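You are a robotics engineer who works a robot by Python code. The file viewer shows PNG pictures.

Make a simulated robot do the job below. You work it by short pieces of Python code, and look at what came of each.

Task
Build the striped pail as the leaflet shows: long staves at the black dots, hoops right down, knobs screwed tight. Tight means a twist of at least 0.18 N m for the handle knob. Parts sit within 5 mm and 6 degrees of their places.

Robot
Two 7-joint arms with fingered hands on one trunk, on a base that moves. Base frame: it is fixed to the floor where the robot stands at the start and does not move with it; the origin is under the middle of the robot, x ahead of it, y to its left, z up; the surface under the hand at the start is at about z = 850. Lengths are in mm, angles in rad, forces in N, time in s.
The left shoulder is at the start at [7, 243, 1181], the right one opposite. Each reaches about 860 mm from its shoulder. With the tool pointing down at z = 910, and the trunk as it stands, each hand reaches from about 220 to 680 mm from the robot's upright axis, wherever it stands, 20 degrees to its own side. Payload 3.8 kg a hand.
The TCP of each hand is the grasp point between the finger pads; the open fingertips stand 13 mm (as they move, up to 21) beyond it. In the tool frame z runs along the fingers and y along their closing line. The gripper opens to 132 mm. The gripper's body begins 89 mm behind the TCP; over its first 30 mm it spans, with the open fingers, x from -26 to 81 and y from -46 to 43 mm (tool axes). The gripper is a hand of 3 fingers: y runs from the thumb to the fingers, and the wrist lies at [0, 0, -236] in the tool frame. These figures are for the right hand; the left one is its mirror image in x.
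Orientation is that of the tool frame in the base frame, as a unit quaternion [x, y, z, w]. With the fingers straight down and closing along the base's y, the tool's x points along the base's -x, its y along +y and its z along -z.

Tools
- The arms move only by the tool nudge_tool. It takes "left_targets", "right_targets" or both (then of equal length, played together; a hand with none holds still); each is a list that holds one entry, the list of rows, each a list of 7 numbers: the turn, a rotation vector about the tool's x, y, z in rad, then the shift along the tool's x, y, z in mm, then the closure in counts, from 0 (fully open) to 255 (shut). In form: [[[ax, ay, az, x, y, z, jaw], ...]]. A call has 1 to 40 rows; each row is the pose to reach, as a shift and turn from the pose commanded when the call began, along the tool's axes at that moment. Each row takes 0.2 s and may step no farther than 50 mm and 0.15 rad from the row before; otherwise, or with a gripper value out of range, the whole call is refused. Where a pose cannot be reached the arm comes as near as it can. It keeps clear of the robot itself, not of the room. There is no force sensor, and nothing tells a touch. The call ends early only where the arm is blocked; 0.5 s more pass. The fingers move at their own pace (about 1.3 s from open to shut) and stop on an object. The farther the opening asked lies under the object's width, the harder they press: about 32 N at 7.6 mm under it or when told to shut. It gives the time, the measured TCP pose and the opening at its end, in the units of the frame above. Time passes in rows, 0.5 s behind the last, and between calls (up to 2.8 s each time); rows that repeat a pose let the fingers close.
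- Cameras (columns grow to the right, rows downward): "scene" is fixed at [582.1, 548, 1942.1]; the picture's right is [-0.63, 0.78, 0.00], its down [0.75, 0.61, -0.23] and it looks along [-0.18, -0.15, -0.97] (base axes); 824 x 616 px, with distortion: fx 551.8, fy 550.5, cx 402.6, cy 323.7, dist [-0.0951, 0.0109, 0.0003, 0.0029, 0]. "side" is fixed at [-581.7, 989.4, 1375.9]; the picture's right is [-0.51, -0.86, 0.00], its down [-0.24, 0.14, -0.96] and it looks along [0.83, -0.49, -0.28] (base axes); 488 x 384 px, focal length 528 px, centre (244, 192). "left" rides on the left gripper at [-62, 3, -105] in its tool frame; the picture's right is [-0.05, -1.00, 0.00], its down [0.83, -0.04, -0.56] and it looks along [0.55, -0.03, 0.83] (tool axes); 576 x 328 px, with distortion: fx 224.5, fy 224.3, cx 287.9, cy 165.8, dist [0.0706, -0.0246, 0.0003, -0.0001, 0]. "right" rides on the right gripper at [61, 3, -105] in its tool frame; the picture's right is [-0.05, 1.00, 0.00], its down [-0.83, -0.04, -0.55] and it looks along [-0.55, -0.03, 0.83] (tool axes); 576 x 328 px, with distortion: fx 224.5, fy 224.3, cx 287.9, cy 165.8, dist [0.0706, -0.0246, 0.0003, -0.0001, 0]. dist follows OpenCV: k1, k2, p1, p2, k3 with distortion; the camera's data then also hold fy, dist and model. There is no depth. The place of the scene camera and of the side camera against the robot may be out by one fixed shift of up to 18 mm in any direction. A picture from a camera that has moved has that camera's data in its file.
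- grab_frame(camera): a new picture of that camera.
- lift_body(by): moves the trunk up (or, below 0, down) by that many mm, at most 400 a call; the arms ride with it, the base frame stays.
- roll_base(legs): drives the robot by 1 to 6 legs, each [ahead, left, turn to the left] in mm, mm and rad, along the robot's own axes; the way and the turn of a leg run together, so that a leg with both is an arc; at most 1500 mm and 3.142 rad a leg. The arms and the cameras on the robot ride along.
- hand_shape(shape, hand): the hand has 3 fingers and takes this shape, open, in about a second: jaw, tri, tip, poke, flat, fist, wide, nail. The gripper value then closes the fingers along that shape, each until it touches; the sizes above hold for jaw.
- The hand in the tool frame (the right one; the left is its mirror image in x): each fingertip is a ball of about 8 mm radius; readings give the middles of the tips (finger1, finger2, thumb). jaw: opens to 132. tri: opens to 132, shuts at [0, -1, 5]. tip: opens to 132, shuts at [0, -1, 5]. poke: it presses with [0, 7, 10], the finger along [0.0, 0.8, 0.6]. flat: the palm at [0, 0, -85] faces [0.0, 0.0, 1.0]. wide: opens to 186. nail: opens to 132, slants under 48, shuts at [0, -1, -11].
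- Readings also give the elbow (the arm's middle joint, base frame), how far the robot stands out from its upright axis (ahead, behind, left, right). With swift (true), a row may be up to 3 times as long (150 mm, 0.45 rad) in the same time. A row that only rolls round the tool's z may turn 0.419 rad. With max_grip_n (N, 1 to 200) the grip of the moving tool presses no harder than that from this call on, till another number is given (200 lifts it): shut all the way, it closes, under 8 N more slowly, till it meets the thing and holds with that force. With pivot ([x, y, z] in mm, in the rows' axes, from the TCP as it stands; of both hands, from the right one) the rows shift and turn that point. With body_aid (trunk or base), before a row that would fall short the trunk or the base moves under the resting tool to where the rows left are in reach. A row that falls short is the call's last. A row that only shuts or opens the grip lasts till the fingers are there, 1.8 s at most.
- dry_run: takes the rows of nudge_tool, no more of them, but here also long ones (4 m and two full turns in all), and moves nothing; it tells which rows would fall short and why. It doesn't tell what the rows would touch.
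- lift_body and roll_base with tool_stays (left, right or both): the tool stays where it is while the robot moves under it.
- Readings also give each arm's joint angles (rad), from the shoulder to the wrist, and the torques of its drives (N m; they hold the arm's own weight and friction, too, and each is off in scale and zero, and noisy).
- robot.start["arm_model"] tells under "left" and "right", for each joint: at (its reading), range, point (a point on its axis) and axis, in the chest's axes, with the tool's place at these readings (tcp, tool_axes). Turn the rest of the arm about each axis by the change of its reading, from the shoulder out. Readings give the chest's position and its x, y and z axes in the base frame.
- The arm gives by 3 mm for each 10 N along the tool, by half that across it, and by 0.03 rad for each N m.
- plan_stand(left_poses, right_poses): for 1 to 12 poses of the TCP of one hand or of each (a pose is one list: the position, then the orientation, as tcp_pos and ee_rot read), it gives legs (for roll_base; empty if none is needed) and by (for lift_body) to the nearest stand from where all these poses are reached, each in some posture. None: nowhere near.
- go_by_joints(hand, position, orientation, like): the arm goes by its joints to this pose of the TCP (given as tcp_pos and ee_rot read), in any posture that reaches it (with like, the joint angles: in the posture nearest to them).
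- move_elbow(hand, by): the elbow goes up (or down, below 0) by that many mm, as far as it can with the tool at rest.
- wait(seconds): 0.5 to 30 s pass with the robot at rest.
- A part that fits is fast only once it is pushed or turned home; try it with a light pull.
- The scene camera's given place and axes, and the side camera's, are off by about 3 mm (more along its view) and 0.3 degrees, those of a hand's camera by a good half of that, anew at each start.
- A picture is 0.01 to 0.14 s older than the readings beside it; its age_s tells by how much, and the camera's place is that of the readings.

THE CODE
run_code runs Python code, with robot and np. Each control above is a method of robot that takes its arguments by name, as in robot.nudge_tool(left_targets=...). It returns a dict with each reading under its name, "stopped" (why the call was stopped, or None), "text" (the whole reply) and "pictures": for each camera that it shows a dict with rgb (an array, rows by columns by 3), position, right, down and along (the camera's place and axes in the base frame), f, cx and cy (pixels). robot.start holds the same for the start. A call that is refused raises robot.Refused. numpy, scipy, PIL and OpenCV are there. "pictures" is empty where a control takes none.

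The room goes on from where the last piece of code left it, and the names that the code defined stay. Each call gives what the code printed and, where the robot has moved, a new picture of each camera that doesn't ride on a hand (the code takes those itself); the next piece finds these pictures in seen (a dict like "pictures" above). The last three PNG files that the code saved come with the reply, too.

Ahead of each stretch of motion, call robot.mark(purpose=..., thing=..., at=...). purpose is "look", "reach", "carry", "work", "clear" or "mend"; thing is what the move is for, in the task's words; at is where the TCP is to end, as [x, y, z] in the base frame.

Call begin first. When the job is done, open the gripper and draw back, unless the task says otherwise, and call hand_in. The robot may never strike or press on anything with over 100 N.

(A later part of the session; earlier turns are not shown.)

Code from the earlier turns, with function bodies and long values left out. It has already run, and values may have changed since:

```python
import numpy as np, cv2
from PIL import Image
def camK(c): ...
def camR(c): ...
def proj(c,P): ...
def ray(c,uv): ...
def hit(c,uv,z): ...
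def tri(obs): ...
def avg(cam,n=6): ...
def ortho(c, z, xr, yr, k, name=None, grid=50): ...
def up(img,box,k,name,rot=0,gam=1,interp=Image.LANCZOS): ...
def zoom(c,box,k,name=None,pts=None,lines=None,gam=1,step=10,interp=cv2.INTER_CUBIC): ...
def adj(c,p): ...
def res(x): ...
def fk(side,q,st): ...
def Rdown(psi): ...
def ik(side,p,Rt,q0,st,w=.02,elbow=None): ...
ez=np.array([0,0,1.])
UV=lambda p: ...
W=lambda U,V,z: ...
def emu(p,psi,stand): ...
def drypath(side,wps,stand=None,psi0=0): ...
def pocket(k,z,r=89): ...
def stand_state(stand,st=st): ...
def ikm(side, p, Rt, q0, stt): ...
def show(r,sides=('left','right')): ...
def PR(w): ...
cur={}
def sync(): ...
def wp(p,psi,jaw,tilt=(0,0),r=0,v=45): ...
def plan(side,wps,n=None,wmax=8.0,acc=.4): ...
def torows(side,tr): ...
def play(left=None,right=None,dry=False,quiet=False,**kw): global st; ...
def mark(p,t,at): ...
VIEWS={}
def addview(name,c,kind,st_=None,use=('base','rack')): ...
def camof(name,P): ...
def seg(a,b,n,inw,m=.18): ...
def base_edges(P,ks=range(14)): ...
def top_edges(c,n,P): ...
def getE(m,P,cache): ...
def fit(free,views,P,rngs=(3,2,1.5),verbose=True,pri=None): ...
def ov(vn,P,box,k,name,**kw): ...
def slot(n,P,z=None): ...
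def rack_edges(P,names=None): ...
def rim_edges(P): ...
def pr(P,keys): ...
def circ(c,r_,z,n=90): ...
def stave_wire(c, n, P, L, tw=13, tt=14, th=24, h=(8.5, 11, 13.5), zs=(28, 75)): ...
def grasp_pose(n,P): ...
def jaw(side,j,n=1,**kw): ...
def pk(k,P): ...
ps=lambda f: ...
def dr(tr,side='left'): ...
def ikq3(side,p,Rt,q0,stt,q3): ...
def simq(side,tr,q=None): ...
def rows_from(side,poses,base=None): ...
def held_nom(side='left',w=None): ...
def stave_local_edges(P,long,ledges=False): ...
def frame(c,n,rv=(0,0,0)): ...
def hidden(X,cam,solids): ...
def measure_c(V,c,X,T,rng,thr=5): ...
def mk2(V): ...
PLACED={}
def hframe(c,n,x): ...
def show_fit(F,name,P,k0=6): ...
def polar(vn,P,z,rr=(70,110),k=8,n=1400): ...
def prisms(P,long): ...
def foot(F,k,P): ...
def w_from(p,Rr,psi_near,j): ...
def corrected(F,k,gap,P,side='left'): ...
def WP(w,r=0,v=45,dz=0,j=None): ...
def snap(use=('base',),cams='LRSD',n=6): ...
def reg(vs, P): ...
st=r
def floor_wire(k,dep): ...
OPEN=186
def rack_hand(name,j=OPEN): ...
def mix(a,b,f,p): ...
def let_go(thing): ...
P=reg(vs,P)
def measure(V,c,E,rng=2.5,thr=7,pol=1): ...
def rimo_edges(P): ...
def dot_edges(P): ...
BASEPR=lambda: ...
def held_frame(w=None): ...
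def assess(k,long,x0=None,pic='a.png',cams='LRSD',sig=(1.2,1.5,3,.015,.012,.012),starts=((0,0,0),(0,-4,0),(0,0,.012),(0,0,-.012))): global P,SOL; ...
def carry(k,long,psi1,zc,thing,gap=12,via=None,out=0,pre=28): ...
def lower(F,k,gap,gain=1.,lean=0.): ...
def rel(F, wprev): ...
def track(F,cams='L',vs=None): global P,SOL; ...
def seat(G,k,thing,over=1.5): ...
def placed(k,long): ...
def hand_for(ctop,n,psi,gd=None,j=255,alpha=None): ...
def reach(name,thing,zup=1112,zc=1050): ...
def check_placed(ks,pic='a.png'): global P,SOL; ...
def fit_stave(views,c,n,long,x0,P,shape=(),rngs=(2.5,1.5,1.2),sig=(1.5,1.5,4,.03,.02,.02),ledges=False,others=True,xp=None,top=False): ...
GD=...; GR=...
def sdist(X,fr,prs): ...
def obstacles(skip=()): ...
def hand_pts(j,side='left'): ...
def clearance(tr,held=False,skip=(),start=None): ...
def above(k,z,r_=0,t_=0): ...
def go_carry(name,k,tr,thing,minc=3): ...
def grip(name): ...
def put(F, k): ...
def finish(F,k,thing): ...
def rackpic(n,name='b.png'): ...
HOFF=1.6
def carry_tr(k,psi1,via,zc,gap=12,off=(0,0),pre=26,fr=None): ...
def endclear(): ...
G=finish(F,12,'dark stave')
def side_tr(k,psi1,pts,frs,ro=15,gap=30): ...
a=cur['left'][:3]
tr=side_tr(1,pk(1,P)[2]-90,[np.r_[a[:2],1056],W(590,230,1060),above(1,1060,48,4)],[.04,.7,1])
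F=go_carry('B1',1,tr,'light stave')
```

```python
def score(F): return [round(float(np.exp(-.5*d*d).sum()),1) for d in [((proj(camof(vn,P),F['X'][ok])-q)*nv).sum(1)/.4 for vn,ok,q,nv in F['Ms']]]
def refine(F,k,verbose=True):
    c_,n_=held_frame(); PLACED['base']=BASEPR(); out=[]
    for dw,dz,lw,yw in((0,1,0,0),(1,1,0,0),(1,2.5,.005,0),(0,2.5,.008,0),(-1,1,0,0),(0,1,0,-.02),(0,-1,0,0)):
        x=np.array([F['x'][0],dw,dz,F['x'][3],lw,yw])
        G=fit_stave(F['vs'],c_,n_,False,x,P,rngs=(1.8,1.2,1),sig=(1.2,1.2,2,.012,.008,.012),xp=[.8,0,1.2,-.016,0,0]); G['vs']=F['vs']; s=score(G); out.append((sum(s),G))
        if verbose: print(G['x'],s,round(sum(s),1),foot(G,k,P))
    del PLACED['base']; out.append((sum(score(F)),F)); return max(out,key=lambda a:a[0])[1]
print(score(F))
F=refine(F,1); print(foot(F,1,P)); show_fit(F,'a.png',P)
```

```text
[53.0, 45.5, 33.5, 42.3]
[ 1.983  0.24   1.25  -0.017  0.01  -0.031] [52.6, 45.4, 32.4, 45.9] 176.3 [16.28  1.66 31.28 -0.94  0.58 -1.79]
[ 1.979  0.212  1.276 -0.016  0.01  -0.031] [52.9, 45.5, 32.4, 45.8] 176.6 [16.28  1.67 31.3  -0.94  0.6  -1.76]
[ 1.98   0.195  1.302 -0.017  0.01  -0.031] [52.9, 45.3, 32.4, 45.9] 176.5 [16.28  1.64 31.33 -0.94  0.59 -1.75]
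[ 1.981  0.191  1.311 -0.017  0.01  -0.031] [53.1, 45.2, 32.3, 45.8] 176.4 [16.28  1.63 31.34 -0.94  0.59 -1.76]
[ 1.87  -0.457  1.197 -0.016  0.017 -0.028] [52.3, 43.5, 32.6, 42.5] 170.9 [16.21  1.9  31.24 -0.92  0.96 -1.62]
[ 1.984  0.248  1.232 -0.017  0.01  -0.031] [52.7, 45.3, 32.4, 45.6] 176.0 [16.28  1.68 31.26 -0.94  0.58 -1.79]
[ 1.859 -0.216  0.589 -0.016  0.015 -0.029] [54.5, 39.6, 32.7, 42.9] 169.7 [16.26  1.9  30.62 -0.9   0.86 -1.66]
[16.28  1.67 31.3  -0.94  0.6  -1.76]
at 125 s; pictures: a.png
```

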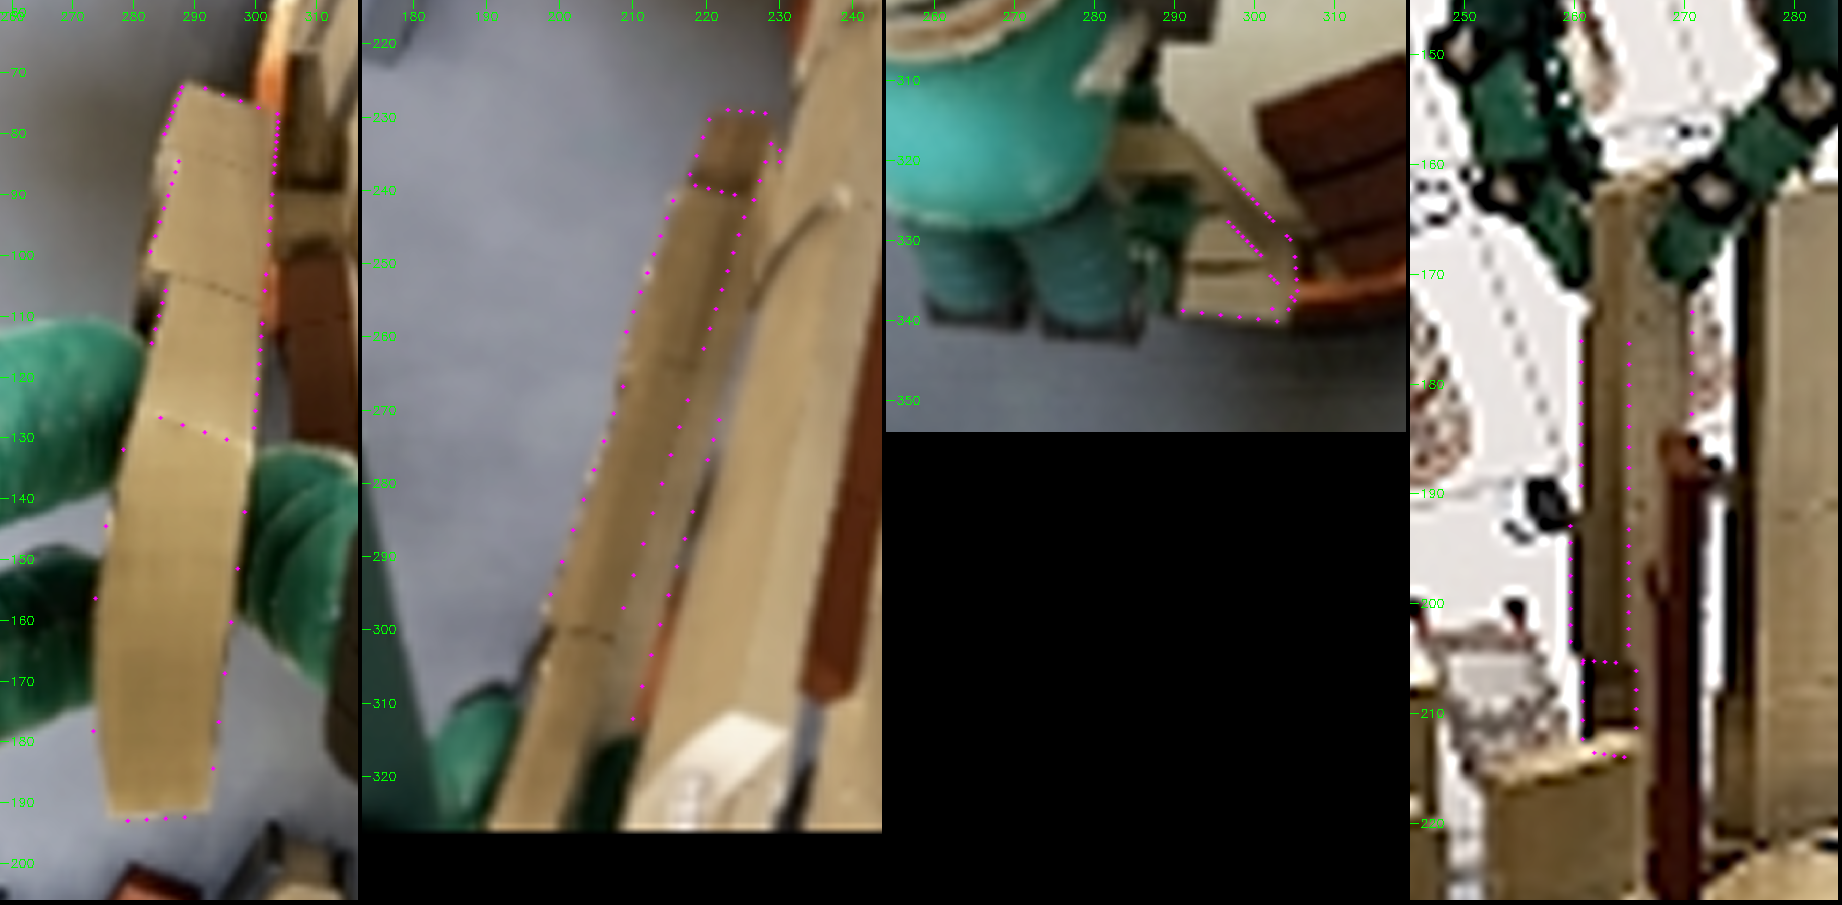

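```python
def slide_tr(F,k,gap=3.):
    f=foot(F,k,P); c0,n0,_=pk(k,P); w=corrected(F,k,gap,P); a=cur['left'].copy(); rows=[]
    for fr,ro,g in((.6,.8,.92),(1,.5,.8),(1,.18,.62),(1,0,.45),(1,0,.25),(1,0,.08),(1,0,0)):
        x=a+(w-a)*fr; rad=(x[:3]-w[:3])@n0; x[:3]+=n0*(ro*((a[:3]-w[:3])@n0)-rad); x[2]=w[2]+g*(a[2]-w[2]); rows.append(x)
    return np.array(rows)
tr=slide_tr(F,1); print(clearance(np.r_[tr,[WP(tr[-1],dz=-28)['w']],[WP(tr[-1],dz=-28,j=OPEN)['w']]]))
```

```text
{('hand', 2): (1.2, 7), ('hand', 0): (1.4, 3)}
at 125 s; pictures: none, as the robot has not moved
```

```python
O=obstacles()
for w,n in((tr[3],0),(WP(tr[-1],dz=-28)['w'],2),(WP(tr[-1],dz=-28)['w'],0)):
    hp,hr=hand_pts(255); d=sdist(w[:3]+PR(w).apply(hp),*O[n])-hr; i=np.argsort(d)[:3]; print(n,hp[i].round(),d[i].round(1))
play(left=tr,quiet=True); G=track(F,cams='LRSD'); print('mouth',foot(G,1,P),G['slip'])
def pair(F,G,name='a.png'):
    ims=[zoom(VIEWS[x['vs'][0]]['c'],(240,30,360,215),5,None) for x in(F,G)]; Image.fromarray(np.hstack(ims)).save(name)
pair(F,G)
vn=G['vs'][0]; cache={}; 
zoom(camof(vn,P),(150,0,576,220),3.5,'b.png',pts=np.concatenate([getE(m,P,cache)[0] for m in VIEWS[vn]['use']]))
```

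```text
0 [[-12.  10.   5.]
 [-12.  14.   1.]
 [-12.  18.  -2.]] [1.4 2.5 3.5]
2 [[12. 10.  5.]
 [12. 14.  1.]
 [12. 18. -2.]] [1.2 1.9 2.6]
0 [[-12.  10.   5.]
 [-12.  14.   1.]
 [-12.  18.  -2.]] [1.4 2.5 3.5]
mouth [-0.92  1.35  2.59 -0.04  0.11  0.07] [ 0.78 -0.22]
at 127 s; pictures: scene, side, a.png, b.png
```

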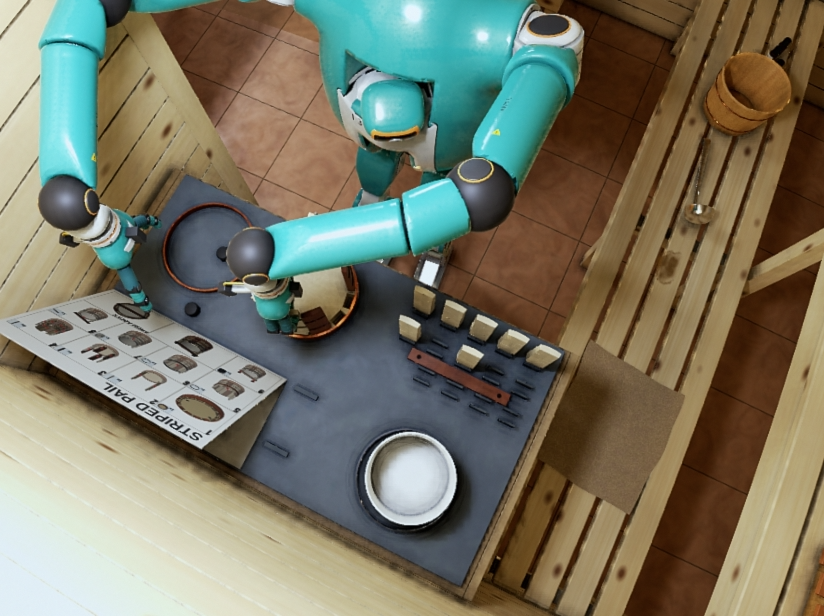

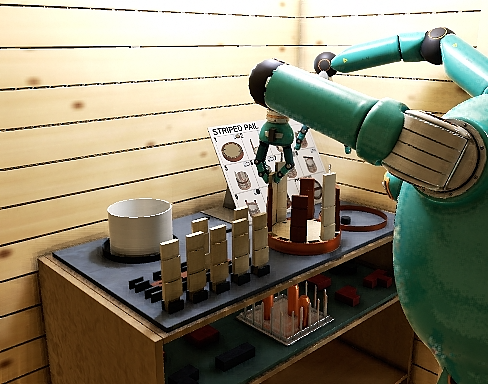

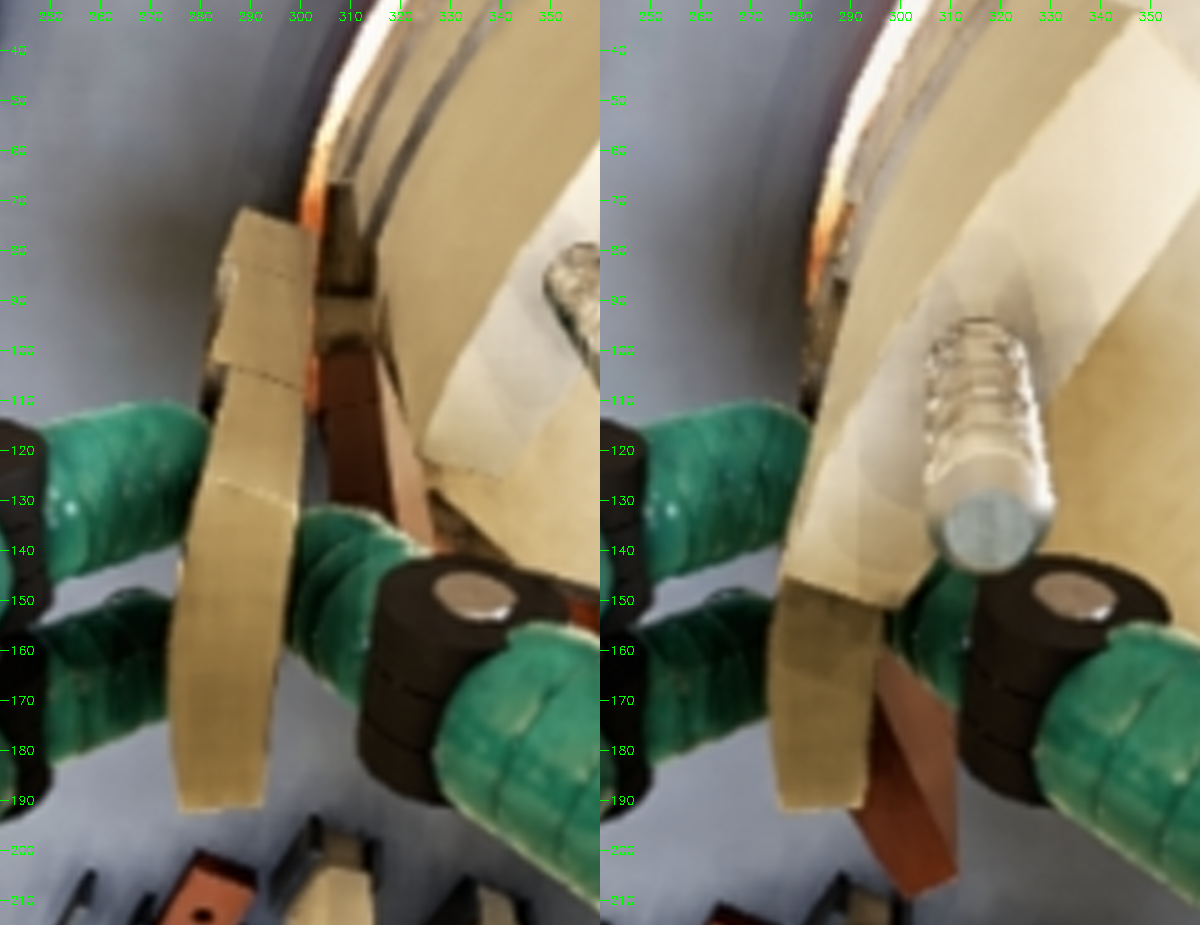

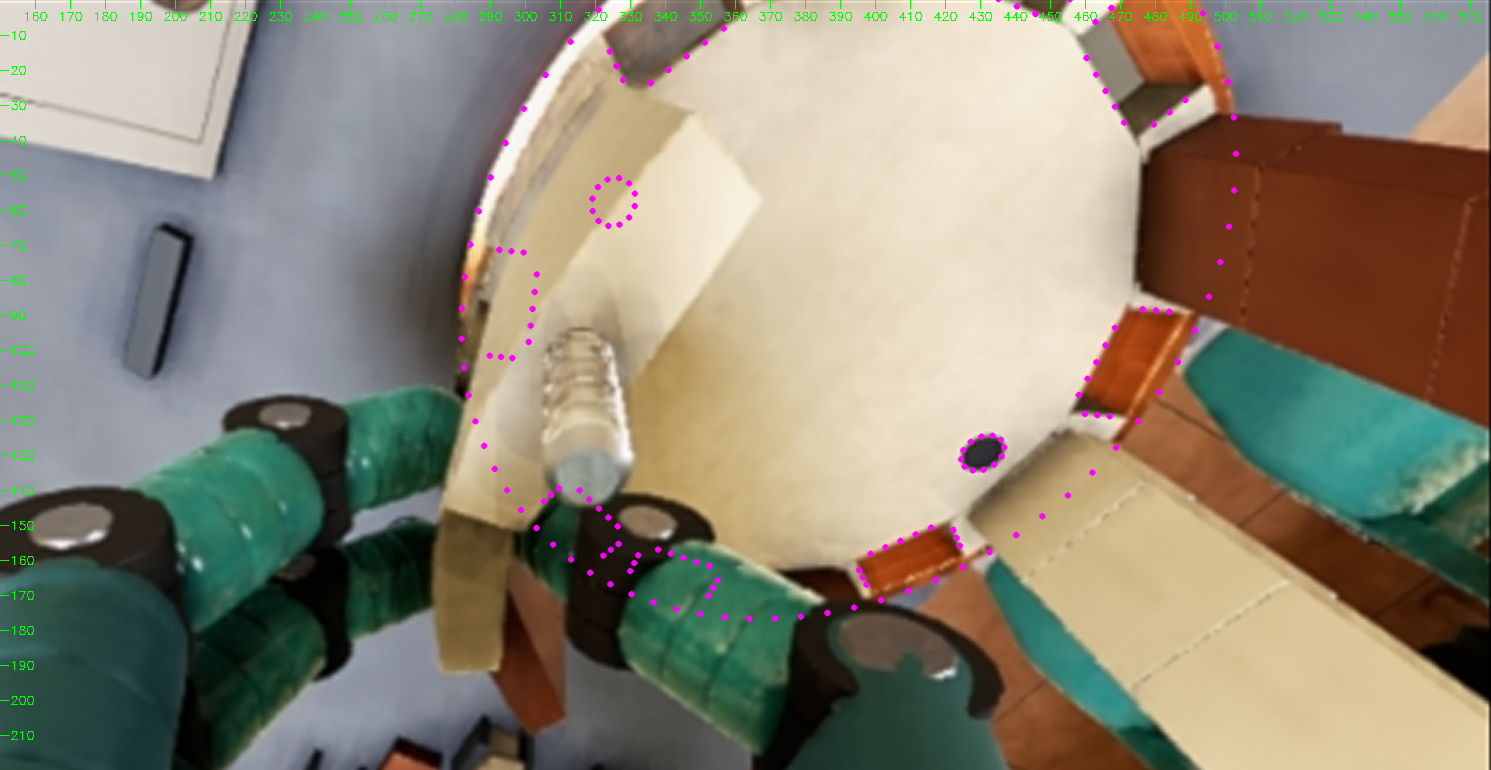

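```python
def edgepos(vn,F):
    V=VIEWS[vn]; c=camof(vn,P); cc,M=F['fr']; po=prisms(P,False)[0][0]; mk2(V)
    a,b=cc+M@np.r_[po[1],0],cc+M@np.r_[po[2],0]; X,T,_=seg(a,b,6,ez,.2)
    m=V['mask2']; V['mask2']=m*0; ok,q,nv=measure_c(V,c,X,T,3.5); V['mask2']=m
    return np.median(((q-proj(c,X))*nv).sum(1)[ok]) if ok.any() else np.nan
_track=track
def track(F,cams='L',vs=None):
    G=_track(F,cams,vs); G['e0']=F.get('e0',None)
    if G['e0'] is None: G['e0']=edgepos(F['vs'][0],F)
    G['slip']=np.round([edgepos(G['vs'][0],G)-G['e0']],2); return G
G['e0']=edgepos(F['vs'][0],F); print(G['e0'],edgepos(G['vs'][0],G))
lower(G,1,-6,gain=.7); G2=track(G); print('in',foot(G2,1,P),G2['slip']); pair(G,G2); show(st,('left',))
```

```text
0.7499999983554835 1.3499999970185215
tq [18.05, 6.4, 4.69, -2.13, -0.2, -0.2, -0.07]
in [ 0.36  0.62 -6.1  -0.13  0.18  0.08] [0.5]
t 128.0 stopped None base [8.5, 109.7, 0.262] chest [-11.1, 106.6, 1184.0]
left UV [ 566.6  127.2 1014.7] err [-0.4  0.9 -0.7] rot [0.03 0.18 0.06] open 5.8 elbow [ 358.8  349.6 1281.3] q [1.925, 0.473, -1.597, 1.141, -1.272, 1.405, -1.763]
at 128 s; pictures: scene, side, a.png
```

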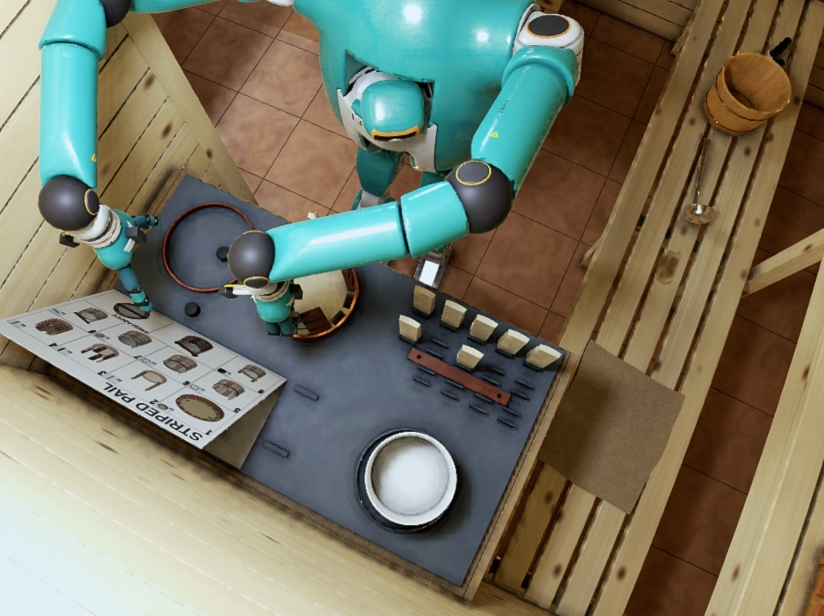

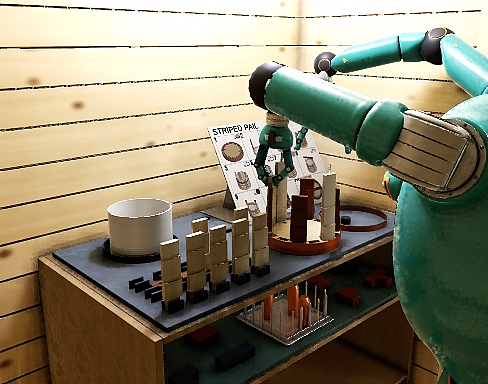

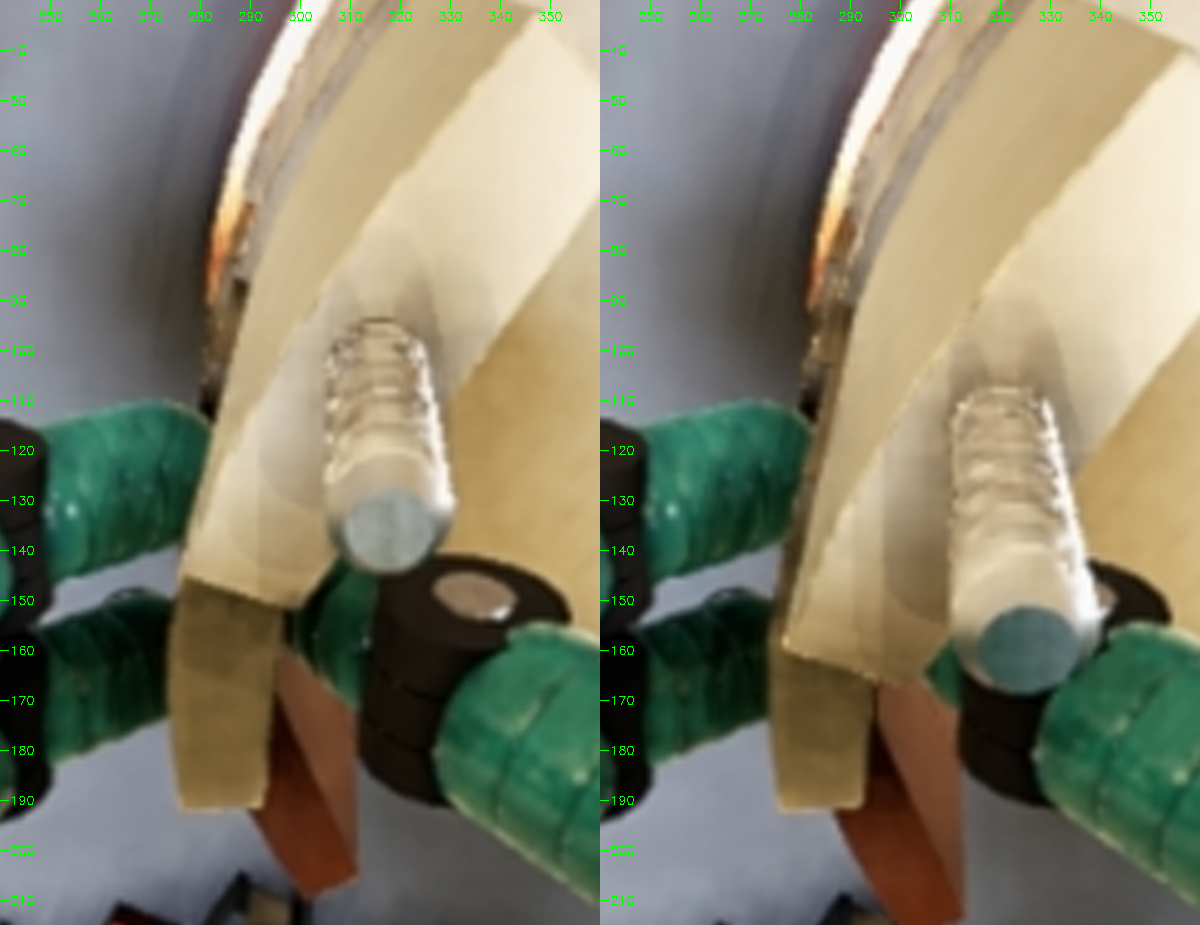

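```python
def seat2(G,k,over=1.2):
    f=foot(G,k,P); c0,n0,_=pk(k,P); t0=np.array([-n0[1],n0[0],0]); w=cur['left'].copy()
    w[:3]+=-.5*(np.clip(f[0],-1,1)*n0+np.clip(f[1],-1.5,1.5)*t0); w[2]+=-24-over-f[2]; tq=np.array(st['left_joint torques'])
    play(left=plan('left',[WP(w,v=10)]),quiet=True); G3=track(G); f=foot(G3,k,P); ezr=st['left_tcp_pos'][2]-cur['left'][2]
    print('seated',f,G3['slip'],'z err',round(ezr,1),'dtq',(np.array(st['left_joint torques'])-tq)[:4]); return G3,ezr
G3,e=seat2(G2,1); pair(G2,G3,'c.png')
if e<4 and not st['stopped']:
    let_go('light stave'); placed(1,False)
    reach('F1','light stave'); check_placed([0,2,1]); rackpic('F1')
```

```text
seated [  0.21  -0.16 -24.12  -0.13   0.19   0.02] [nan] z err 1.1 dtq [-0.72  0.1  -0.09 -0.05]
28 rows
t 136.3 stopped None base [8.5, 109.7, 0.262] chest [-11.4, 106.5, 1184.1]
left UV [422.3 319.  989.1] err [ 0.5  0.7 -1. ] rot [ 0.2  -0.02 -0.12] open 36.1 elbow [ 265.1  524.3 1357.6] q [2.131, 1.115, -2.046, 1.967, -1.133, 1.107, 0.955]
base moved (scene cam) [ 0.    0.07 -0.08]
0 foot [ -0.87  -0.16 -24.11  -0.07   0.2   -0.03] {'R43': (100, 0.44), 'S43': (88, 0.54), 'D43': (59, 0.38)}
2 foot [ -0.38  -0.29 -24.39  -0.     0.19  -0.39] {'R43': (32, 0.43), 'S43': (75, 0.19), 'D43': (14, 0.13)}
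1 foot [ -0.27   1.27 -23.94  -0.12   0.54  -0.1 ] {'R43': (9, 1.72), 'S43': (70, 0.35), 'D43': (13, 0.92)}
at 136 s; pictures: scene, side, c.png, a.png, b.png
```

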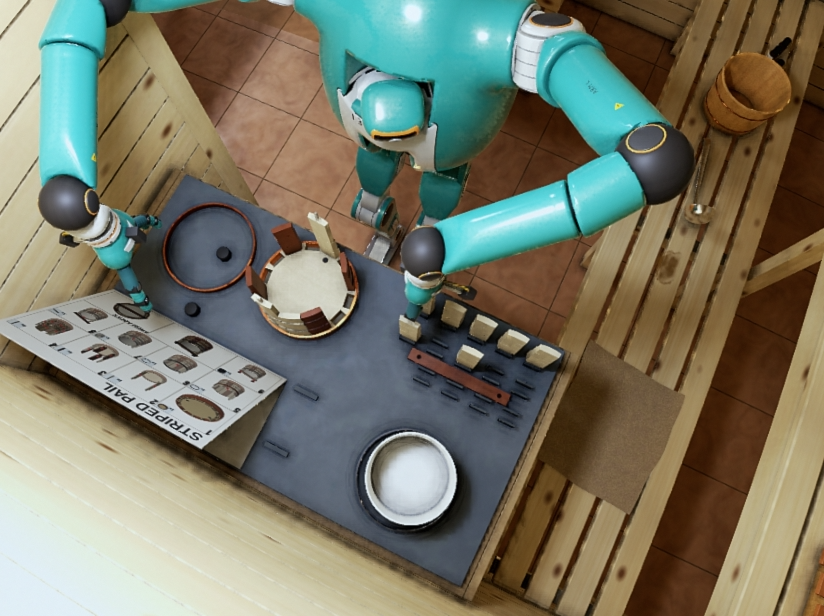

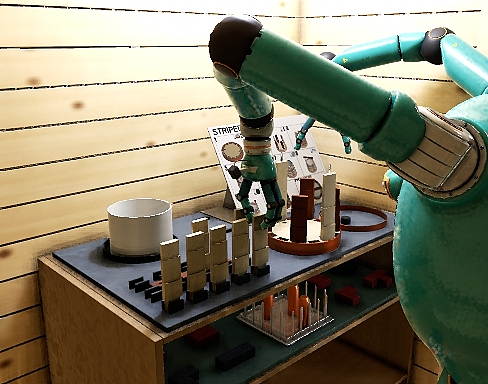

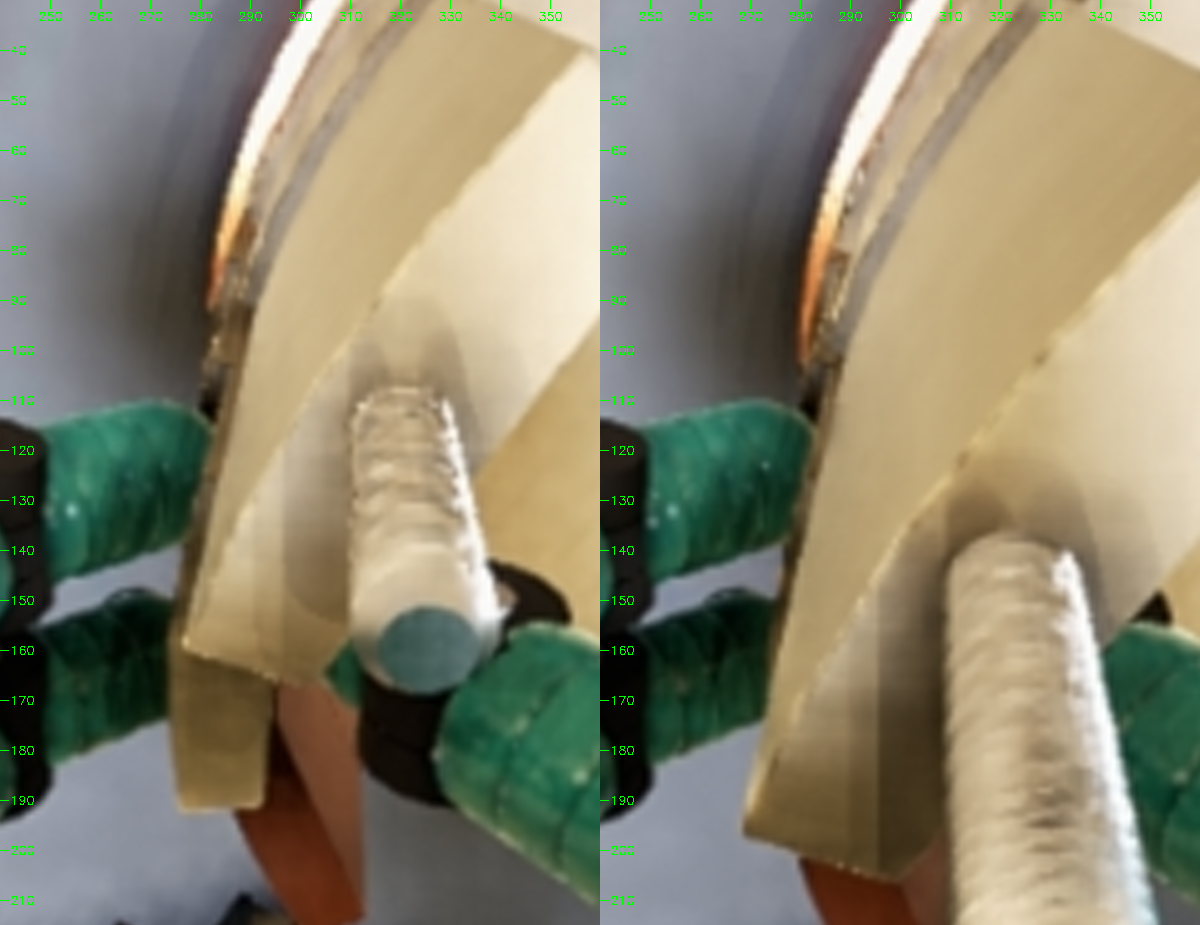

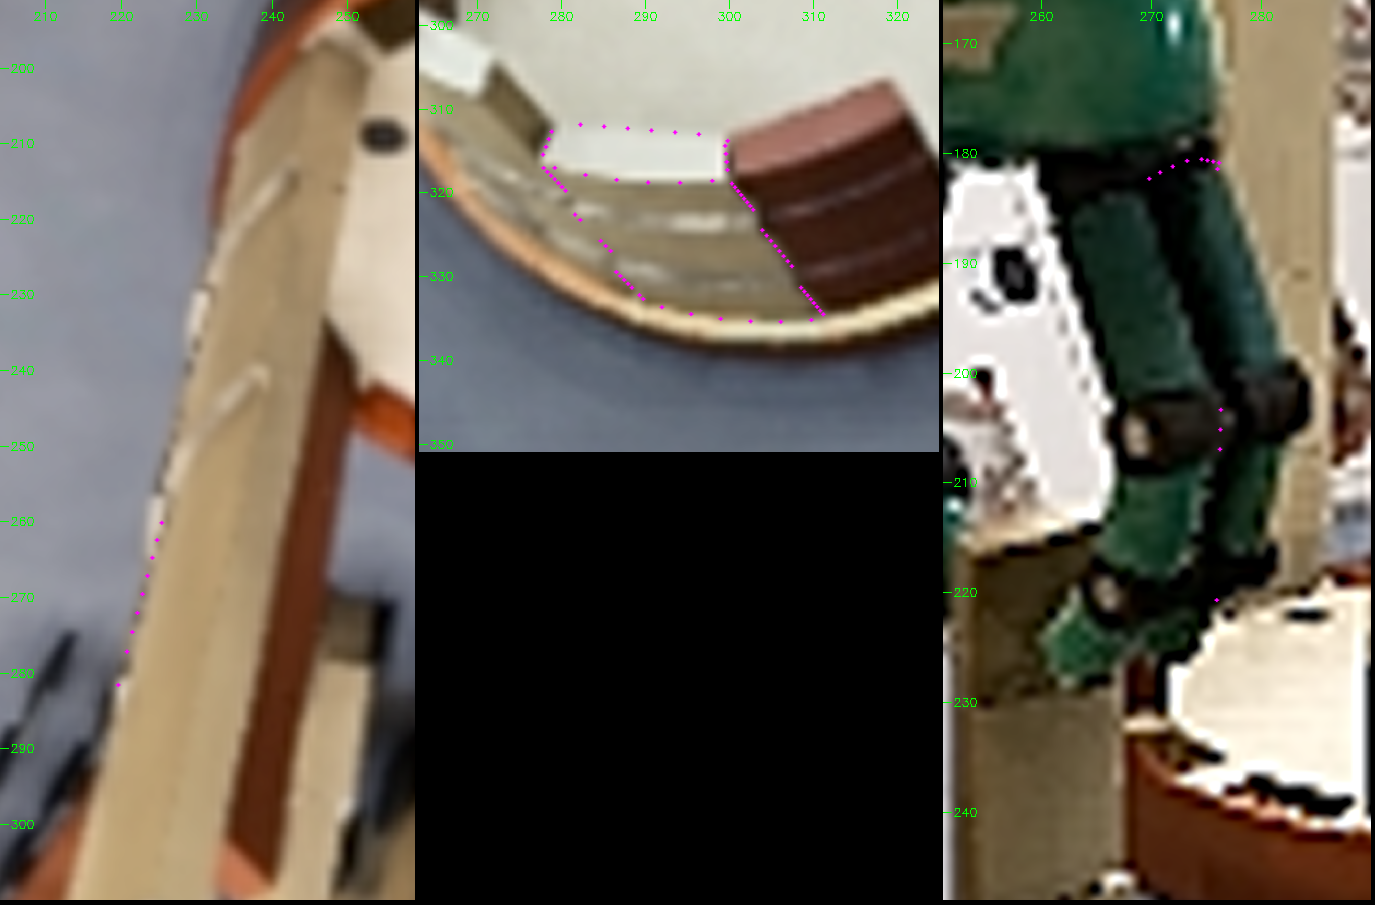

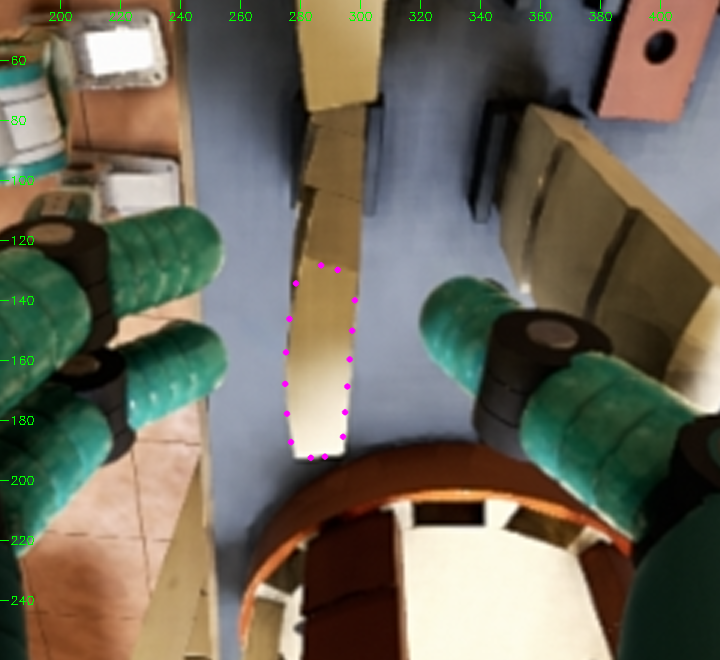

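```python
def go_carry(name,k,tr,thing,minc=3):
    c=clearance(tr,True); t=dr(np.r_[tr,[hand_for(pk(k,P)[0]+ez*(P['L']-26),pk(k,P)[1],tr[-1][3])]]); print(len(tr),c)
    if not t.startswith('every') or any(x[0]<minc for x in c.values()): print('NOT DONE',t); return None
    mark('carry',thing,pk(k,P)[0]+pk(k,P)[1]*GR+ez*(P['L']-24-GD)); play(left=tr); F=assess(k,False,pic=None); F=refine(F,k,False); print('refined',F['x'],foot(F,k,P),score(F)); show_fit(F,'a.png',P); return F
grip('F1')
a=cur['left'][:3]
tr=side_tr(6,pk(6,P)[2]-90,[np.r_[a[:2],1056],above(6,1058,48,-4)],[.02,1])
F=go_carry('F1',6,tr,'light stave')
```

```text
grip 7.0 [[-12.7, 12.7, 4.9], [11.3, 10.9, 4.5], [-0.1, -10.2, 4.1]]
10 {('hand', 'M1'): (13.9, 0), ('held', 5): (4.6, 9), ('hand', 7): (6.7, 9), ('held', 7): (4.6, 9)}
10 rows
t 140.5 stopped None base [8.5, 109.7, 0.262] chest [-11.6, 106.3, 1184.5]
left UV [ 398.5  148.  1050.8] err [-0.1 -0.  -1.4] rot [-0.06  0.24  0.08] open 7.5 elbow [ 307.5  402.7 1385.8] q [2.224, 0.731, -1.794, 1.822, -0.976, 1.229, 0.742]
x [ 1.285 -0.309  0.784 -0.005  0.006  0.043] {'L44': (59, 0.85), 'R44': (22, 0.4), 'S44': (63, 0.75), 'D44': (80, 0.34)} 
foot [17.16  0.46 30.79 -0.3   0.31  2.49] view corr [np.float64(0.1), np.float64(-0.8), np.float64(-0.2), np.float64(-0.7), np.float64(0.2), np.float64(-0.7)]
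refined [ 2.173 -0.314  0.727 -0.012  0.006  0.034] [17.08  0.53 30.74 -0.69  0.34  1.95] [49.1, 19.4, 38.4, 54.3]
at 141 s; pictures: scene, side, a.png
```

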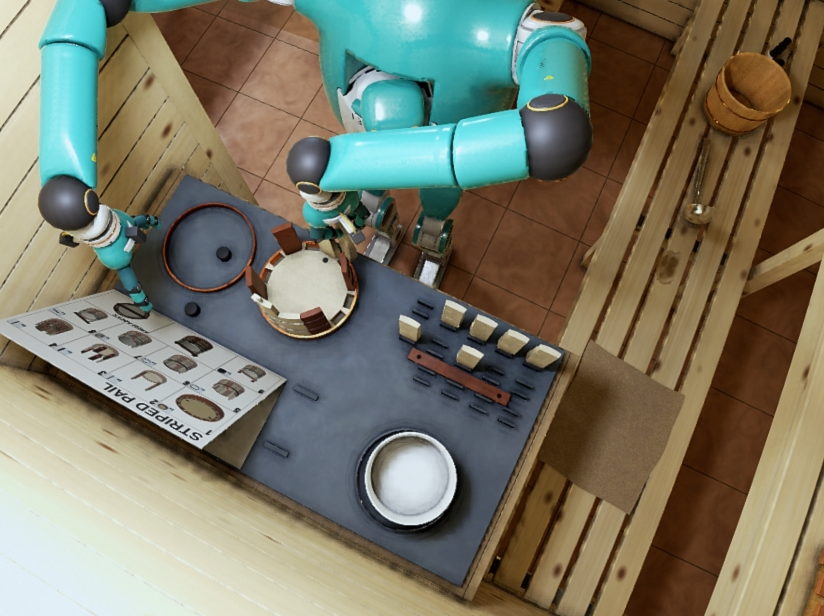

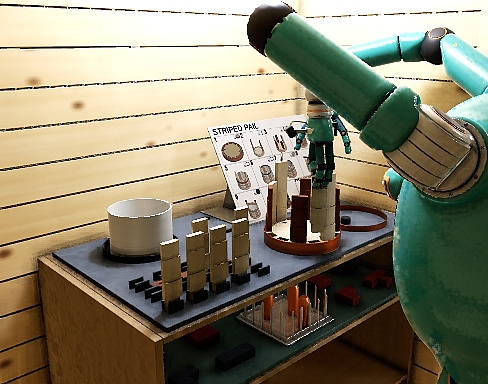

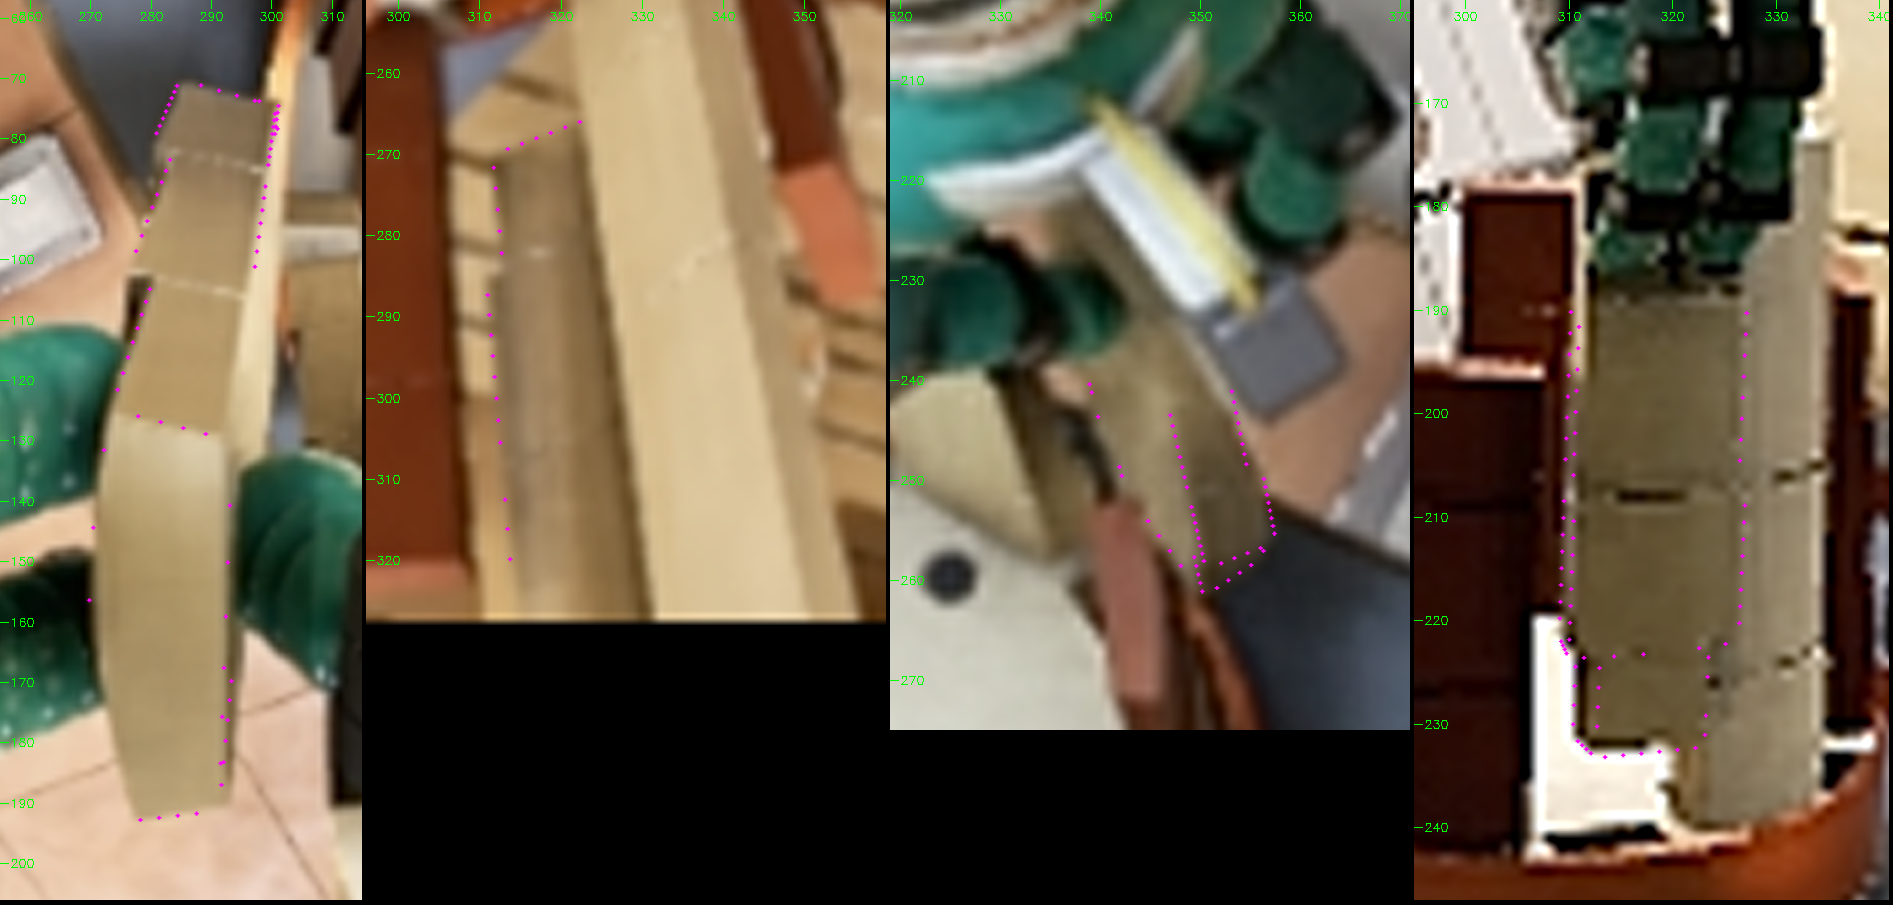

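```python
_mc=measure_c
def measure_c(V,c,X,T,rng,thr=5):
    ok,q,nv=_mc(V,c,X,T,rng,thr)
    if V['kind']=='L':
        top=X[:,2]>X[:,2].max()-2.5
        m=V['mask2']; V['mask2']=m*0; ok2,_,_=_mc(V,c,X,T,rng,thr); V['mask2']=m; ok=np.where(top,ok2,ok)
    return ok,q,nv
def refine(F,k,verbose=True):
    c_,n_=held_frame(); PLACED['base']=BASEPR(); out=[]; ft=st['left_fingertips']; y0=(ft[0][1]-ft[1][1])/24
    for dr_,dw,dz,lw,yw in((0,0,1,0,0),(0,.5,1,.005,y0*.8),(1,0,1,0,y0*.8),(0,0,2.5,0,F['x'][5]),(1,0,1,0,.05),(0,0,1,0,-.035),(-1,0,1,0,F['x'][5]),(0,0,-1,0,F['x'][5])):
        x=np.array([F['x'][0]+dr_,dw,dz,F['x'][3]-dr_/130,lw,yw])
        G=fit_stave(F['vs'],c_,n_,False,x,P,rngs=(2,1.3,1),sig=(1.5,1.2,2,.012,.008,.03),xp=[.8,0,1.2,-.016,0,0]); G['vs']=F['vs']; s=score(G); out.append((sum(s),G))
        if verbose: print(G['x'],s,round(sum(s),1),foot(G,k,P))
    del PLACED['base']; return max(out,key=lambda a:a[0])[1]
F=refine(F,6); print(foot(F,6,P)); show_fit(F,'a.png',P)
```

```text
[ 2.108 -0.14   0.385 -0.013  0.005  0.047] [48.8, 17.9, 39.5, 55.8] 162.0 [16.81  0.58 30.4  -0.77  0.29  2.71]
[ 2.103  0.591  1.512 -0.02  -0.003  0.079] [62.7, 20.7, 46.0, 61.1] 190.5 [15.87  0.03 31.54 -1.15 -0.23  4.51]
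[ 2.071 -0.225  0.005 -0.02   0.006  0.078] [72.6, 15.6, 45.3, 57.7] 191.2 [15.84  0.5  30.04 -1.15  0.29  4.45]
[ 2.171  0.79   1.629 -0.021 -0.006  0.079] [65.4, 20.9, 45.6, 60.6] 192.5 [15.84 -0.11 31.66 -1.2  -0.37  4.54]
[ 2.08  -0.251  0.044 -0.02   0.006  0.078] [72.3, 15.7, 45.2, 57.9] 191.1 [15.85  0.48 30.07 -1.16  0.3   4.44]
[ 2.016 -0.01  -0.323 -0.019  0.005  0.078] [73.4, 15.4, 45.3, 55.9] 190.0 [15.87  0.54 29.7  -1.12  0.22  4.48]
[ 1.984  0.076 -0.576 -0.019  0.004  0.08 ] [75.3, 16.2, 45.2, 54.8] 191.5 [15.86  0.54 29.45 -1.11  0.19  4.56]
[ 1.982  0.065 -0.579 -0.019  0.004  0.08 ] [75.4, 16.4, 45.3, 55.5] 192.6 [15.86  0.56 29.45 -1.11  0.2   4.55]
[15.86  0.56 29.45 -1.11  0.2   4.55]
at 141 s; pictures: a.png
```

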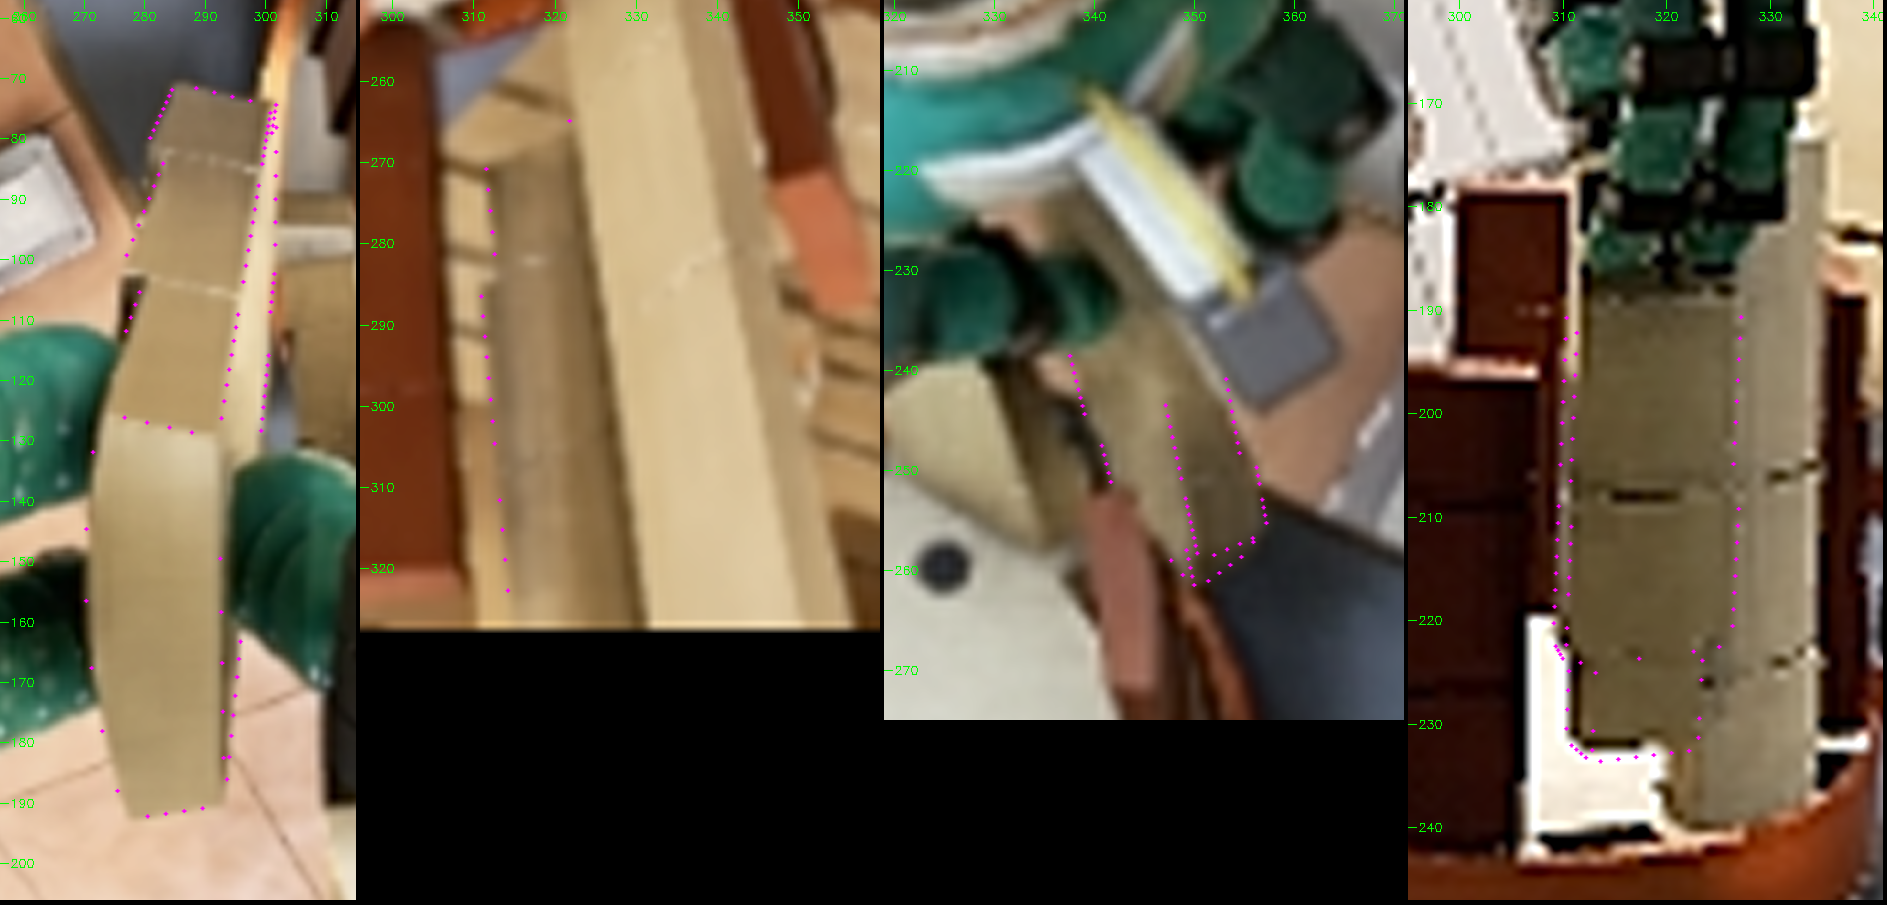

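```python
def zshift(F,dz,dw=0):
    cc,M=F['fr']; F=dict(F); F['e0']=None; F['fr']=(cc+ez*dz+M[:,1]*dw,M); return F
def slide_in(F,k):
    tr=slide_tr(F,k); play(left=tr,quiet=True); G=track(F); f=foot(G,k,P); print('mouth',f,G['slip'])
    if abs(f[0])>2 or abs(f[1])>2.6 or abs(G['slip'][0])>1.5: pair(F,G); print('CHECK'); return G,False
    tq=np.array(st['left_joint torques']); lower(G,k,-6,gain=.6); G2=track(G); f=foot(G2,k,P); dt=(np.array(st['left_joint torques'])-tq)[:4]; print('in',f,G2['slip'],dt); pair(G,G2,'c.png')
    return G2,(f[2]<-4.4 and not abs(G2['slip'][0]-G['slip'][0])>.9 and dt[0]>-1.8)
def finish2(F,k,nxt,chk):
    G,ok=slide_in(F,k)
    if not ok: print('CHECK in'); return G
    G3,e=seat2(G,k)
    if e>4 or st['stopped']: print('CHECK seat'); return G3
    let_go('light stave'); placed(k,False)
    if nxt: reach(nxt,'light stave'); check_placed(chk); rackpic(nxt)
    return 'ok'
G=finish2(zshift(F,1.2,-.3),6,'M1',[5,7,6])
```

```text
mouth [-0.7   0.05  4.71 -0.44 -0.18 -0.05] [-0.6]
tq [15.23, 6.08, 4.68, -2.9, 0.02, 0.16, -0.12]
in [-0.68 -1.04 -7.54 -0.48 -0.17 -0.08] [-0.65] [ 0.69  0.87  0.26 -0.01]
seated [ -0.24  -0.39 -24.08  -0.45  -0.26  -0.1 ] [-0.6] z err 1.1 dtq [-0.77 -0.9  -0.18 -0.11]
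13 rows
t 148.8 stopped None base [8.5, 109.7, 0.262] chest [-10.7, 105.7, 1184.3]
left UV [481.8 317.6 990.7] err [ 0.3 -0.5  0.6] rot [ 0.18  0.14 -0.19] open 35.9 elbow [ 291.1  503.2 1340.8] q [2.049, 1.009, -1.997, 1.696, -1.072, 1.173, 0.803]
base moved (scene cam) [ 0.    0.07 -0.07]
5 foot [ -1.06   0.79 -24.39  -0.31   0.08   1.37] {'R48': (87, 0.42), 'S48': (76, 0.21), 'D48': (53, 0.25)}
7 foot [  0.67   0.19 -24.31   0.37  -0.01   0.67] {'R48': (69, 0.45), 'S48': (88, 0.34), 'D48': (94, 0.26)}
6 foot [  0.4    0.41 -24.12  -0.06   0.    -2.96] {'R48': (63, 0.47), 'S48': (45, 0.25), 'D48': (75, 0.3)}
at 149 s; pictures: scene, side, c.png, a.png, b.png
```

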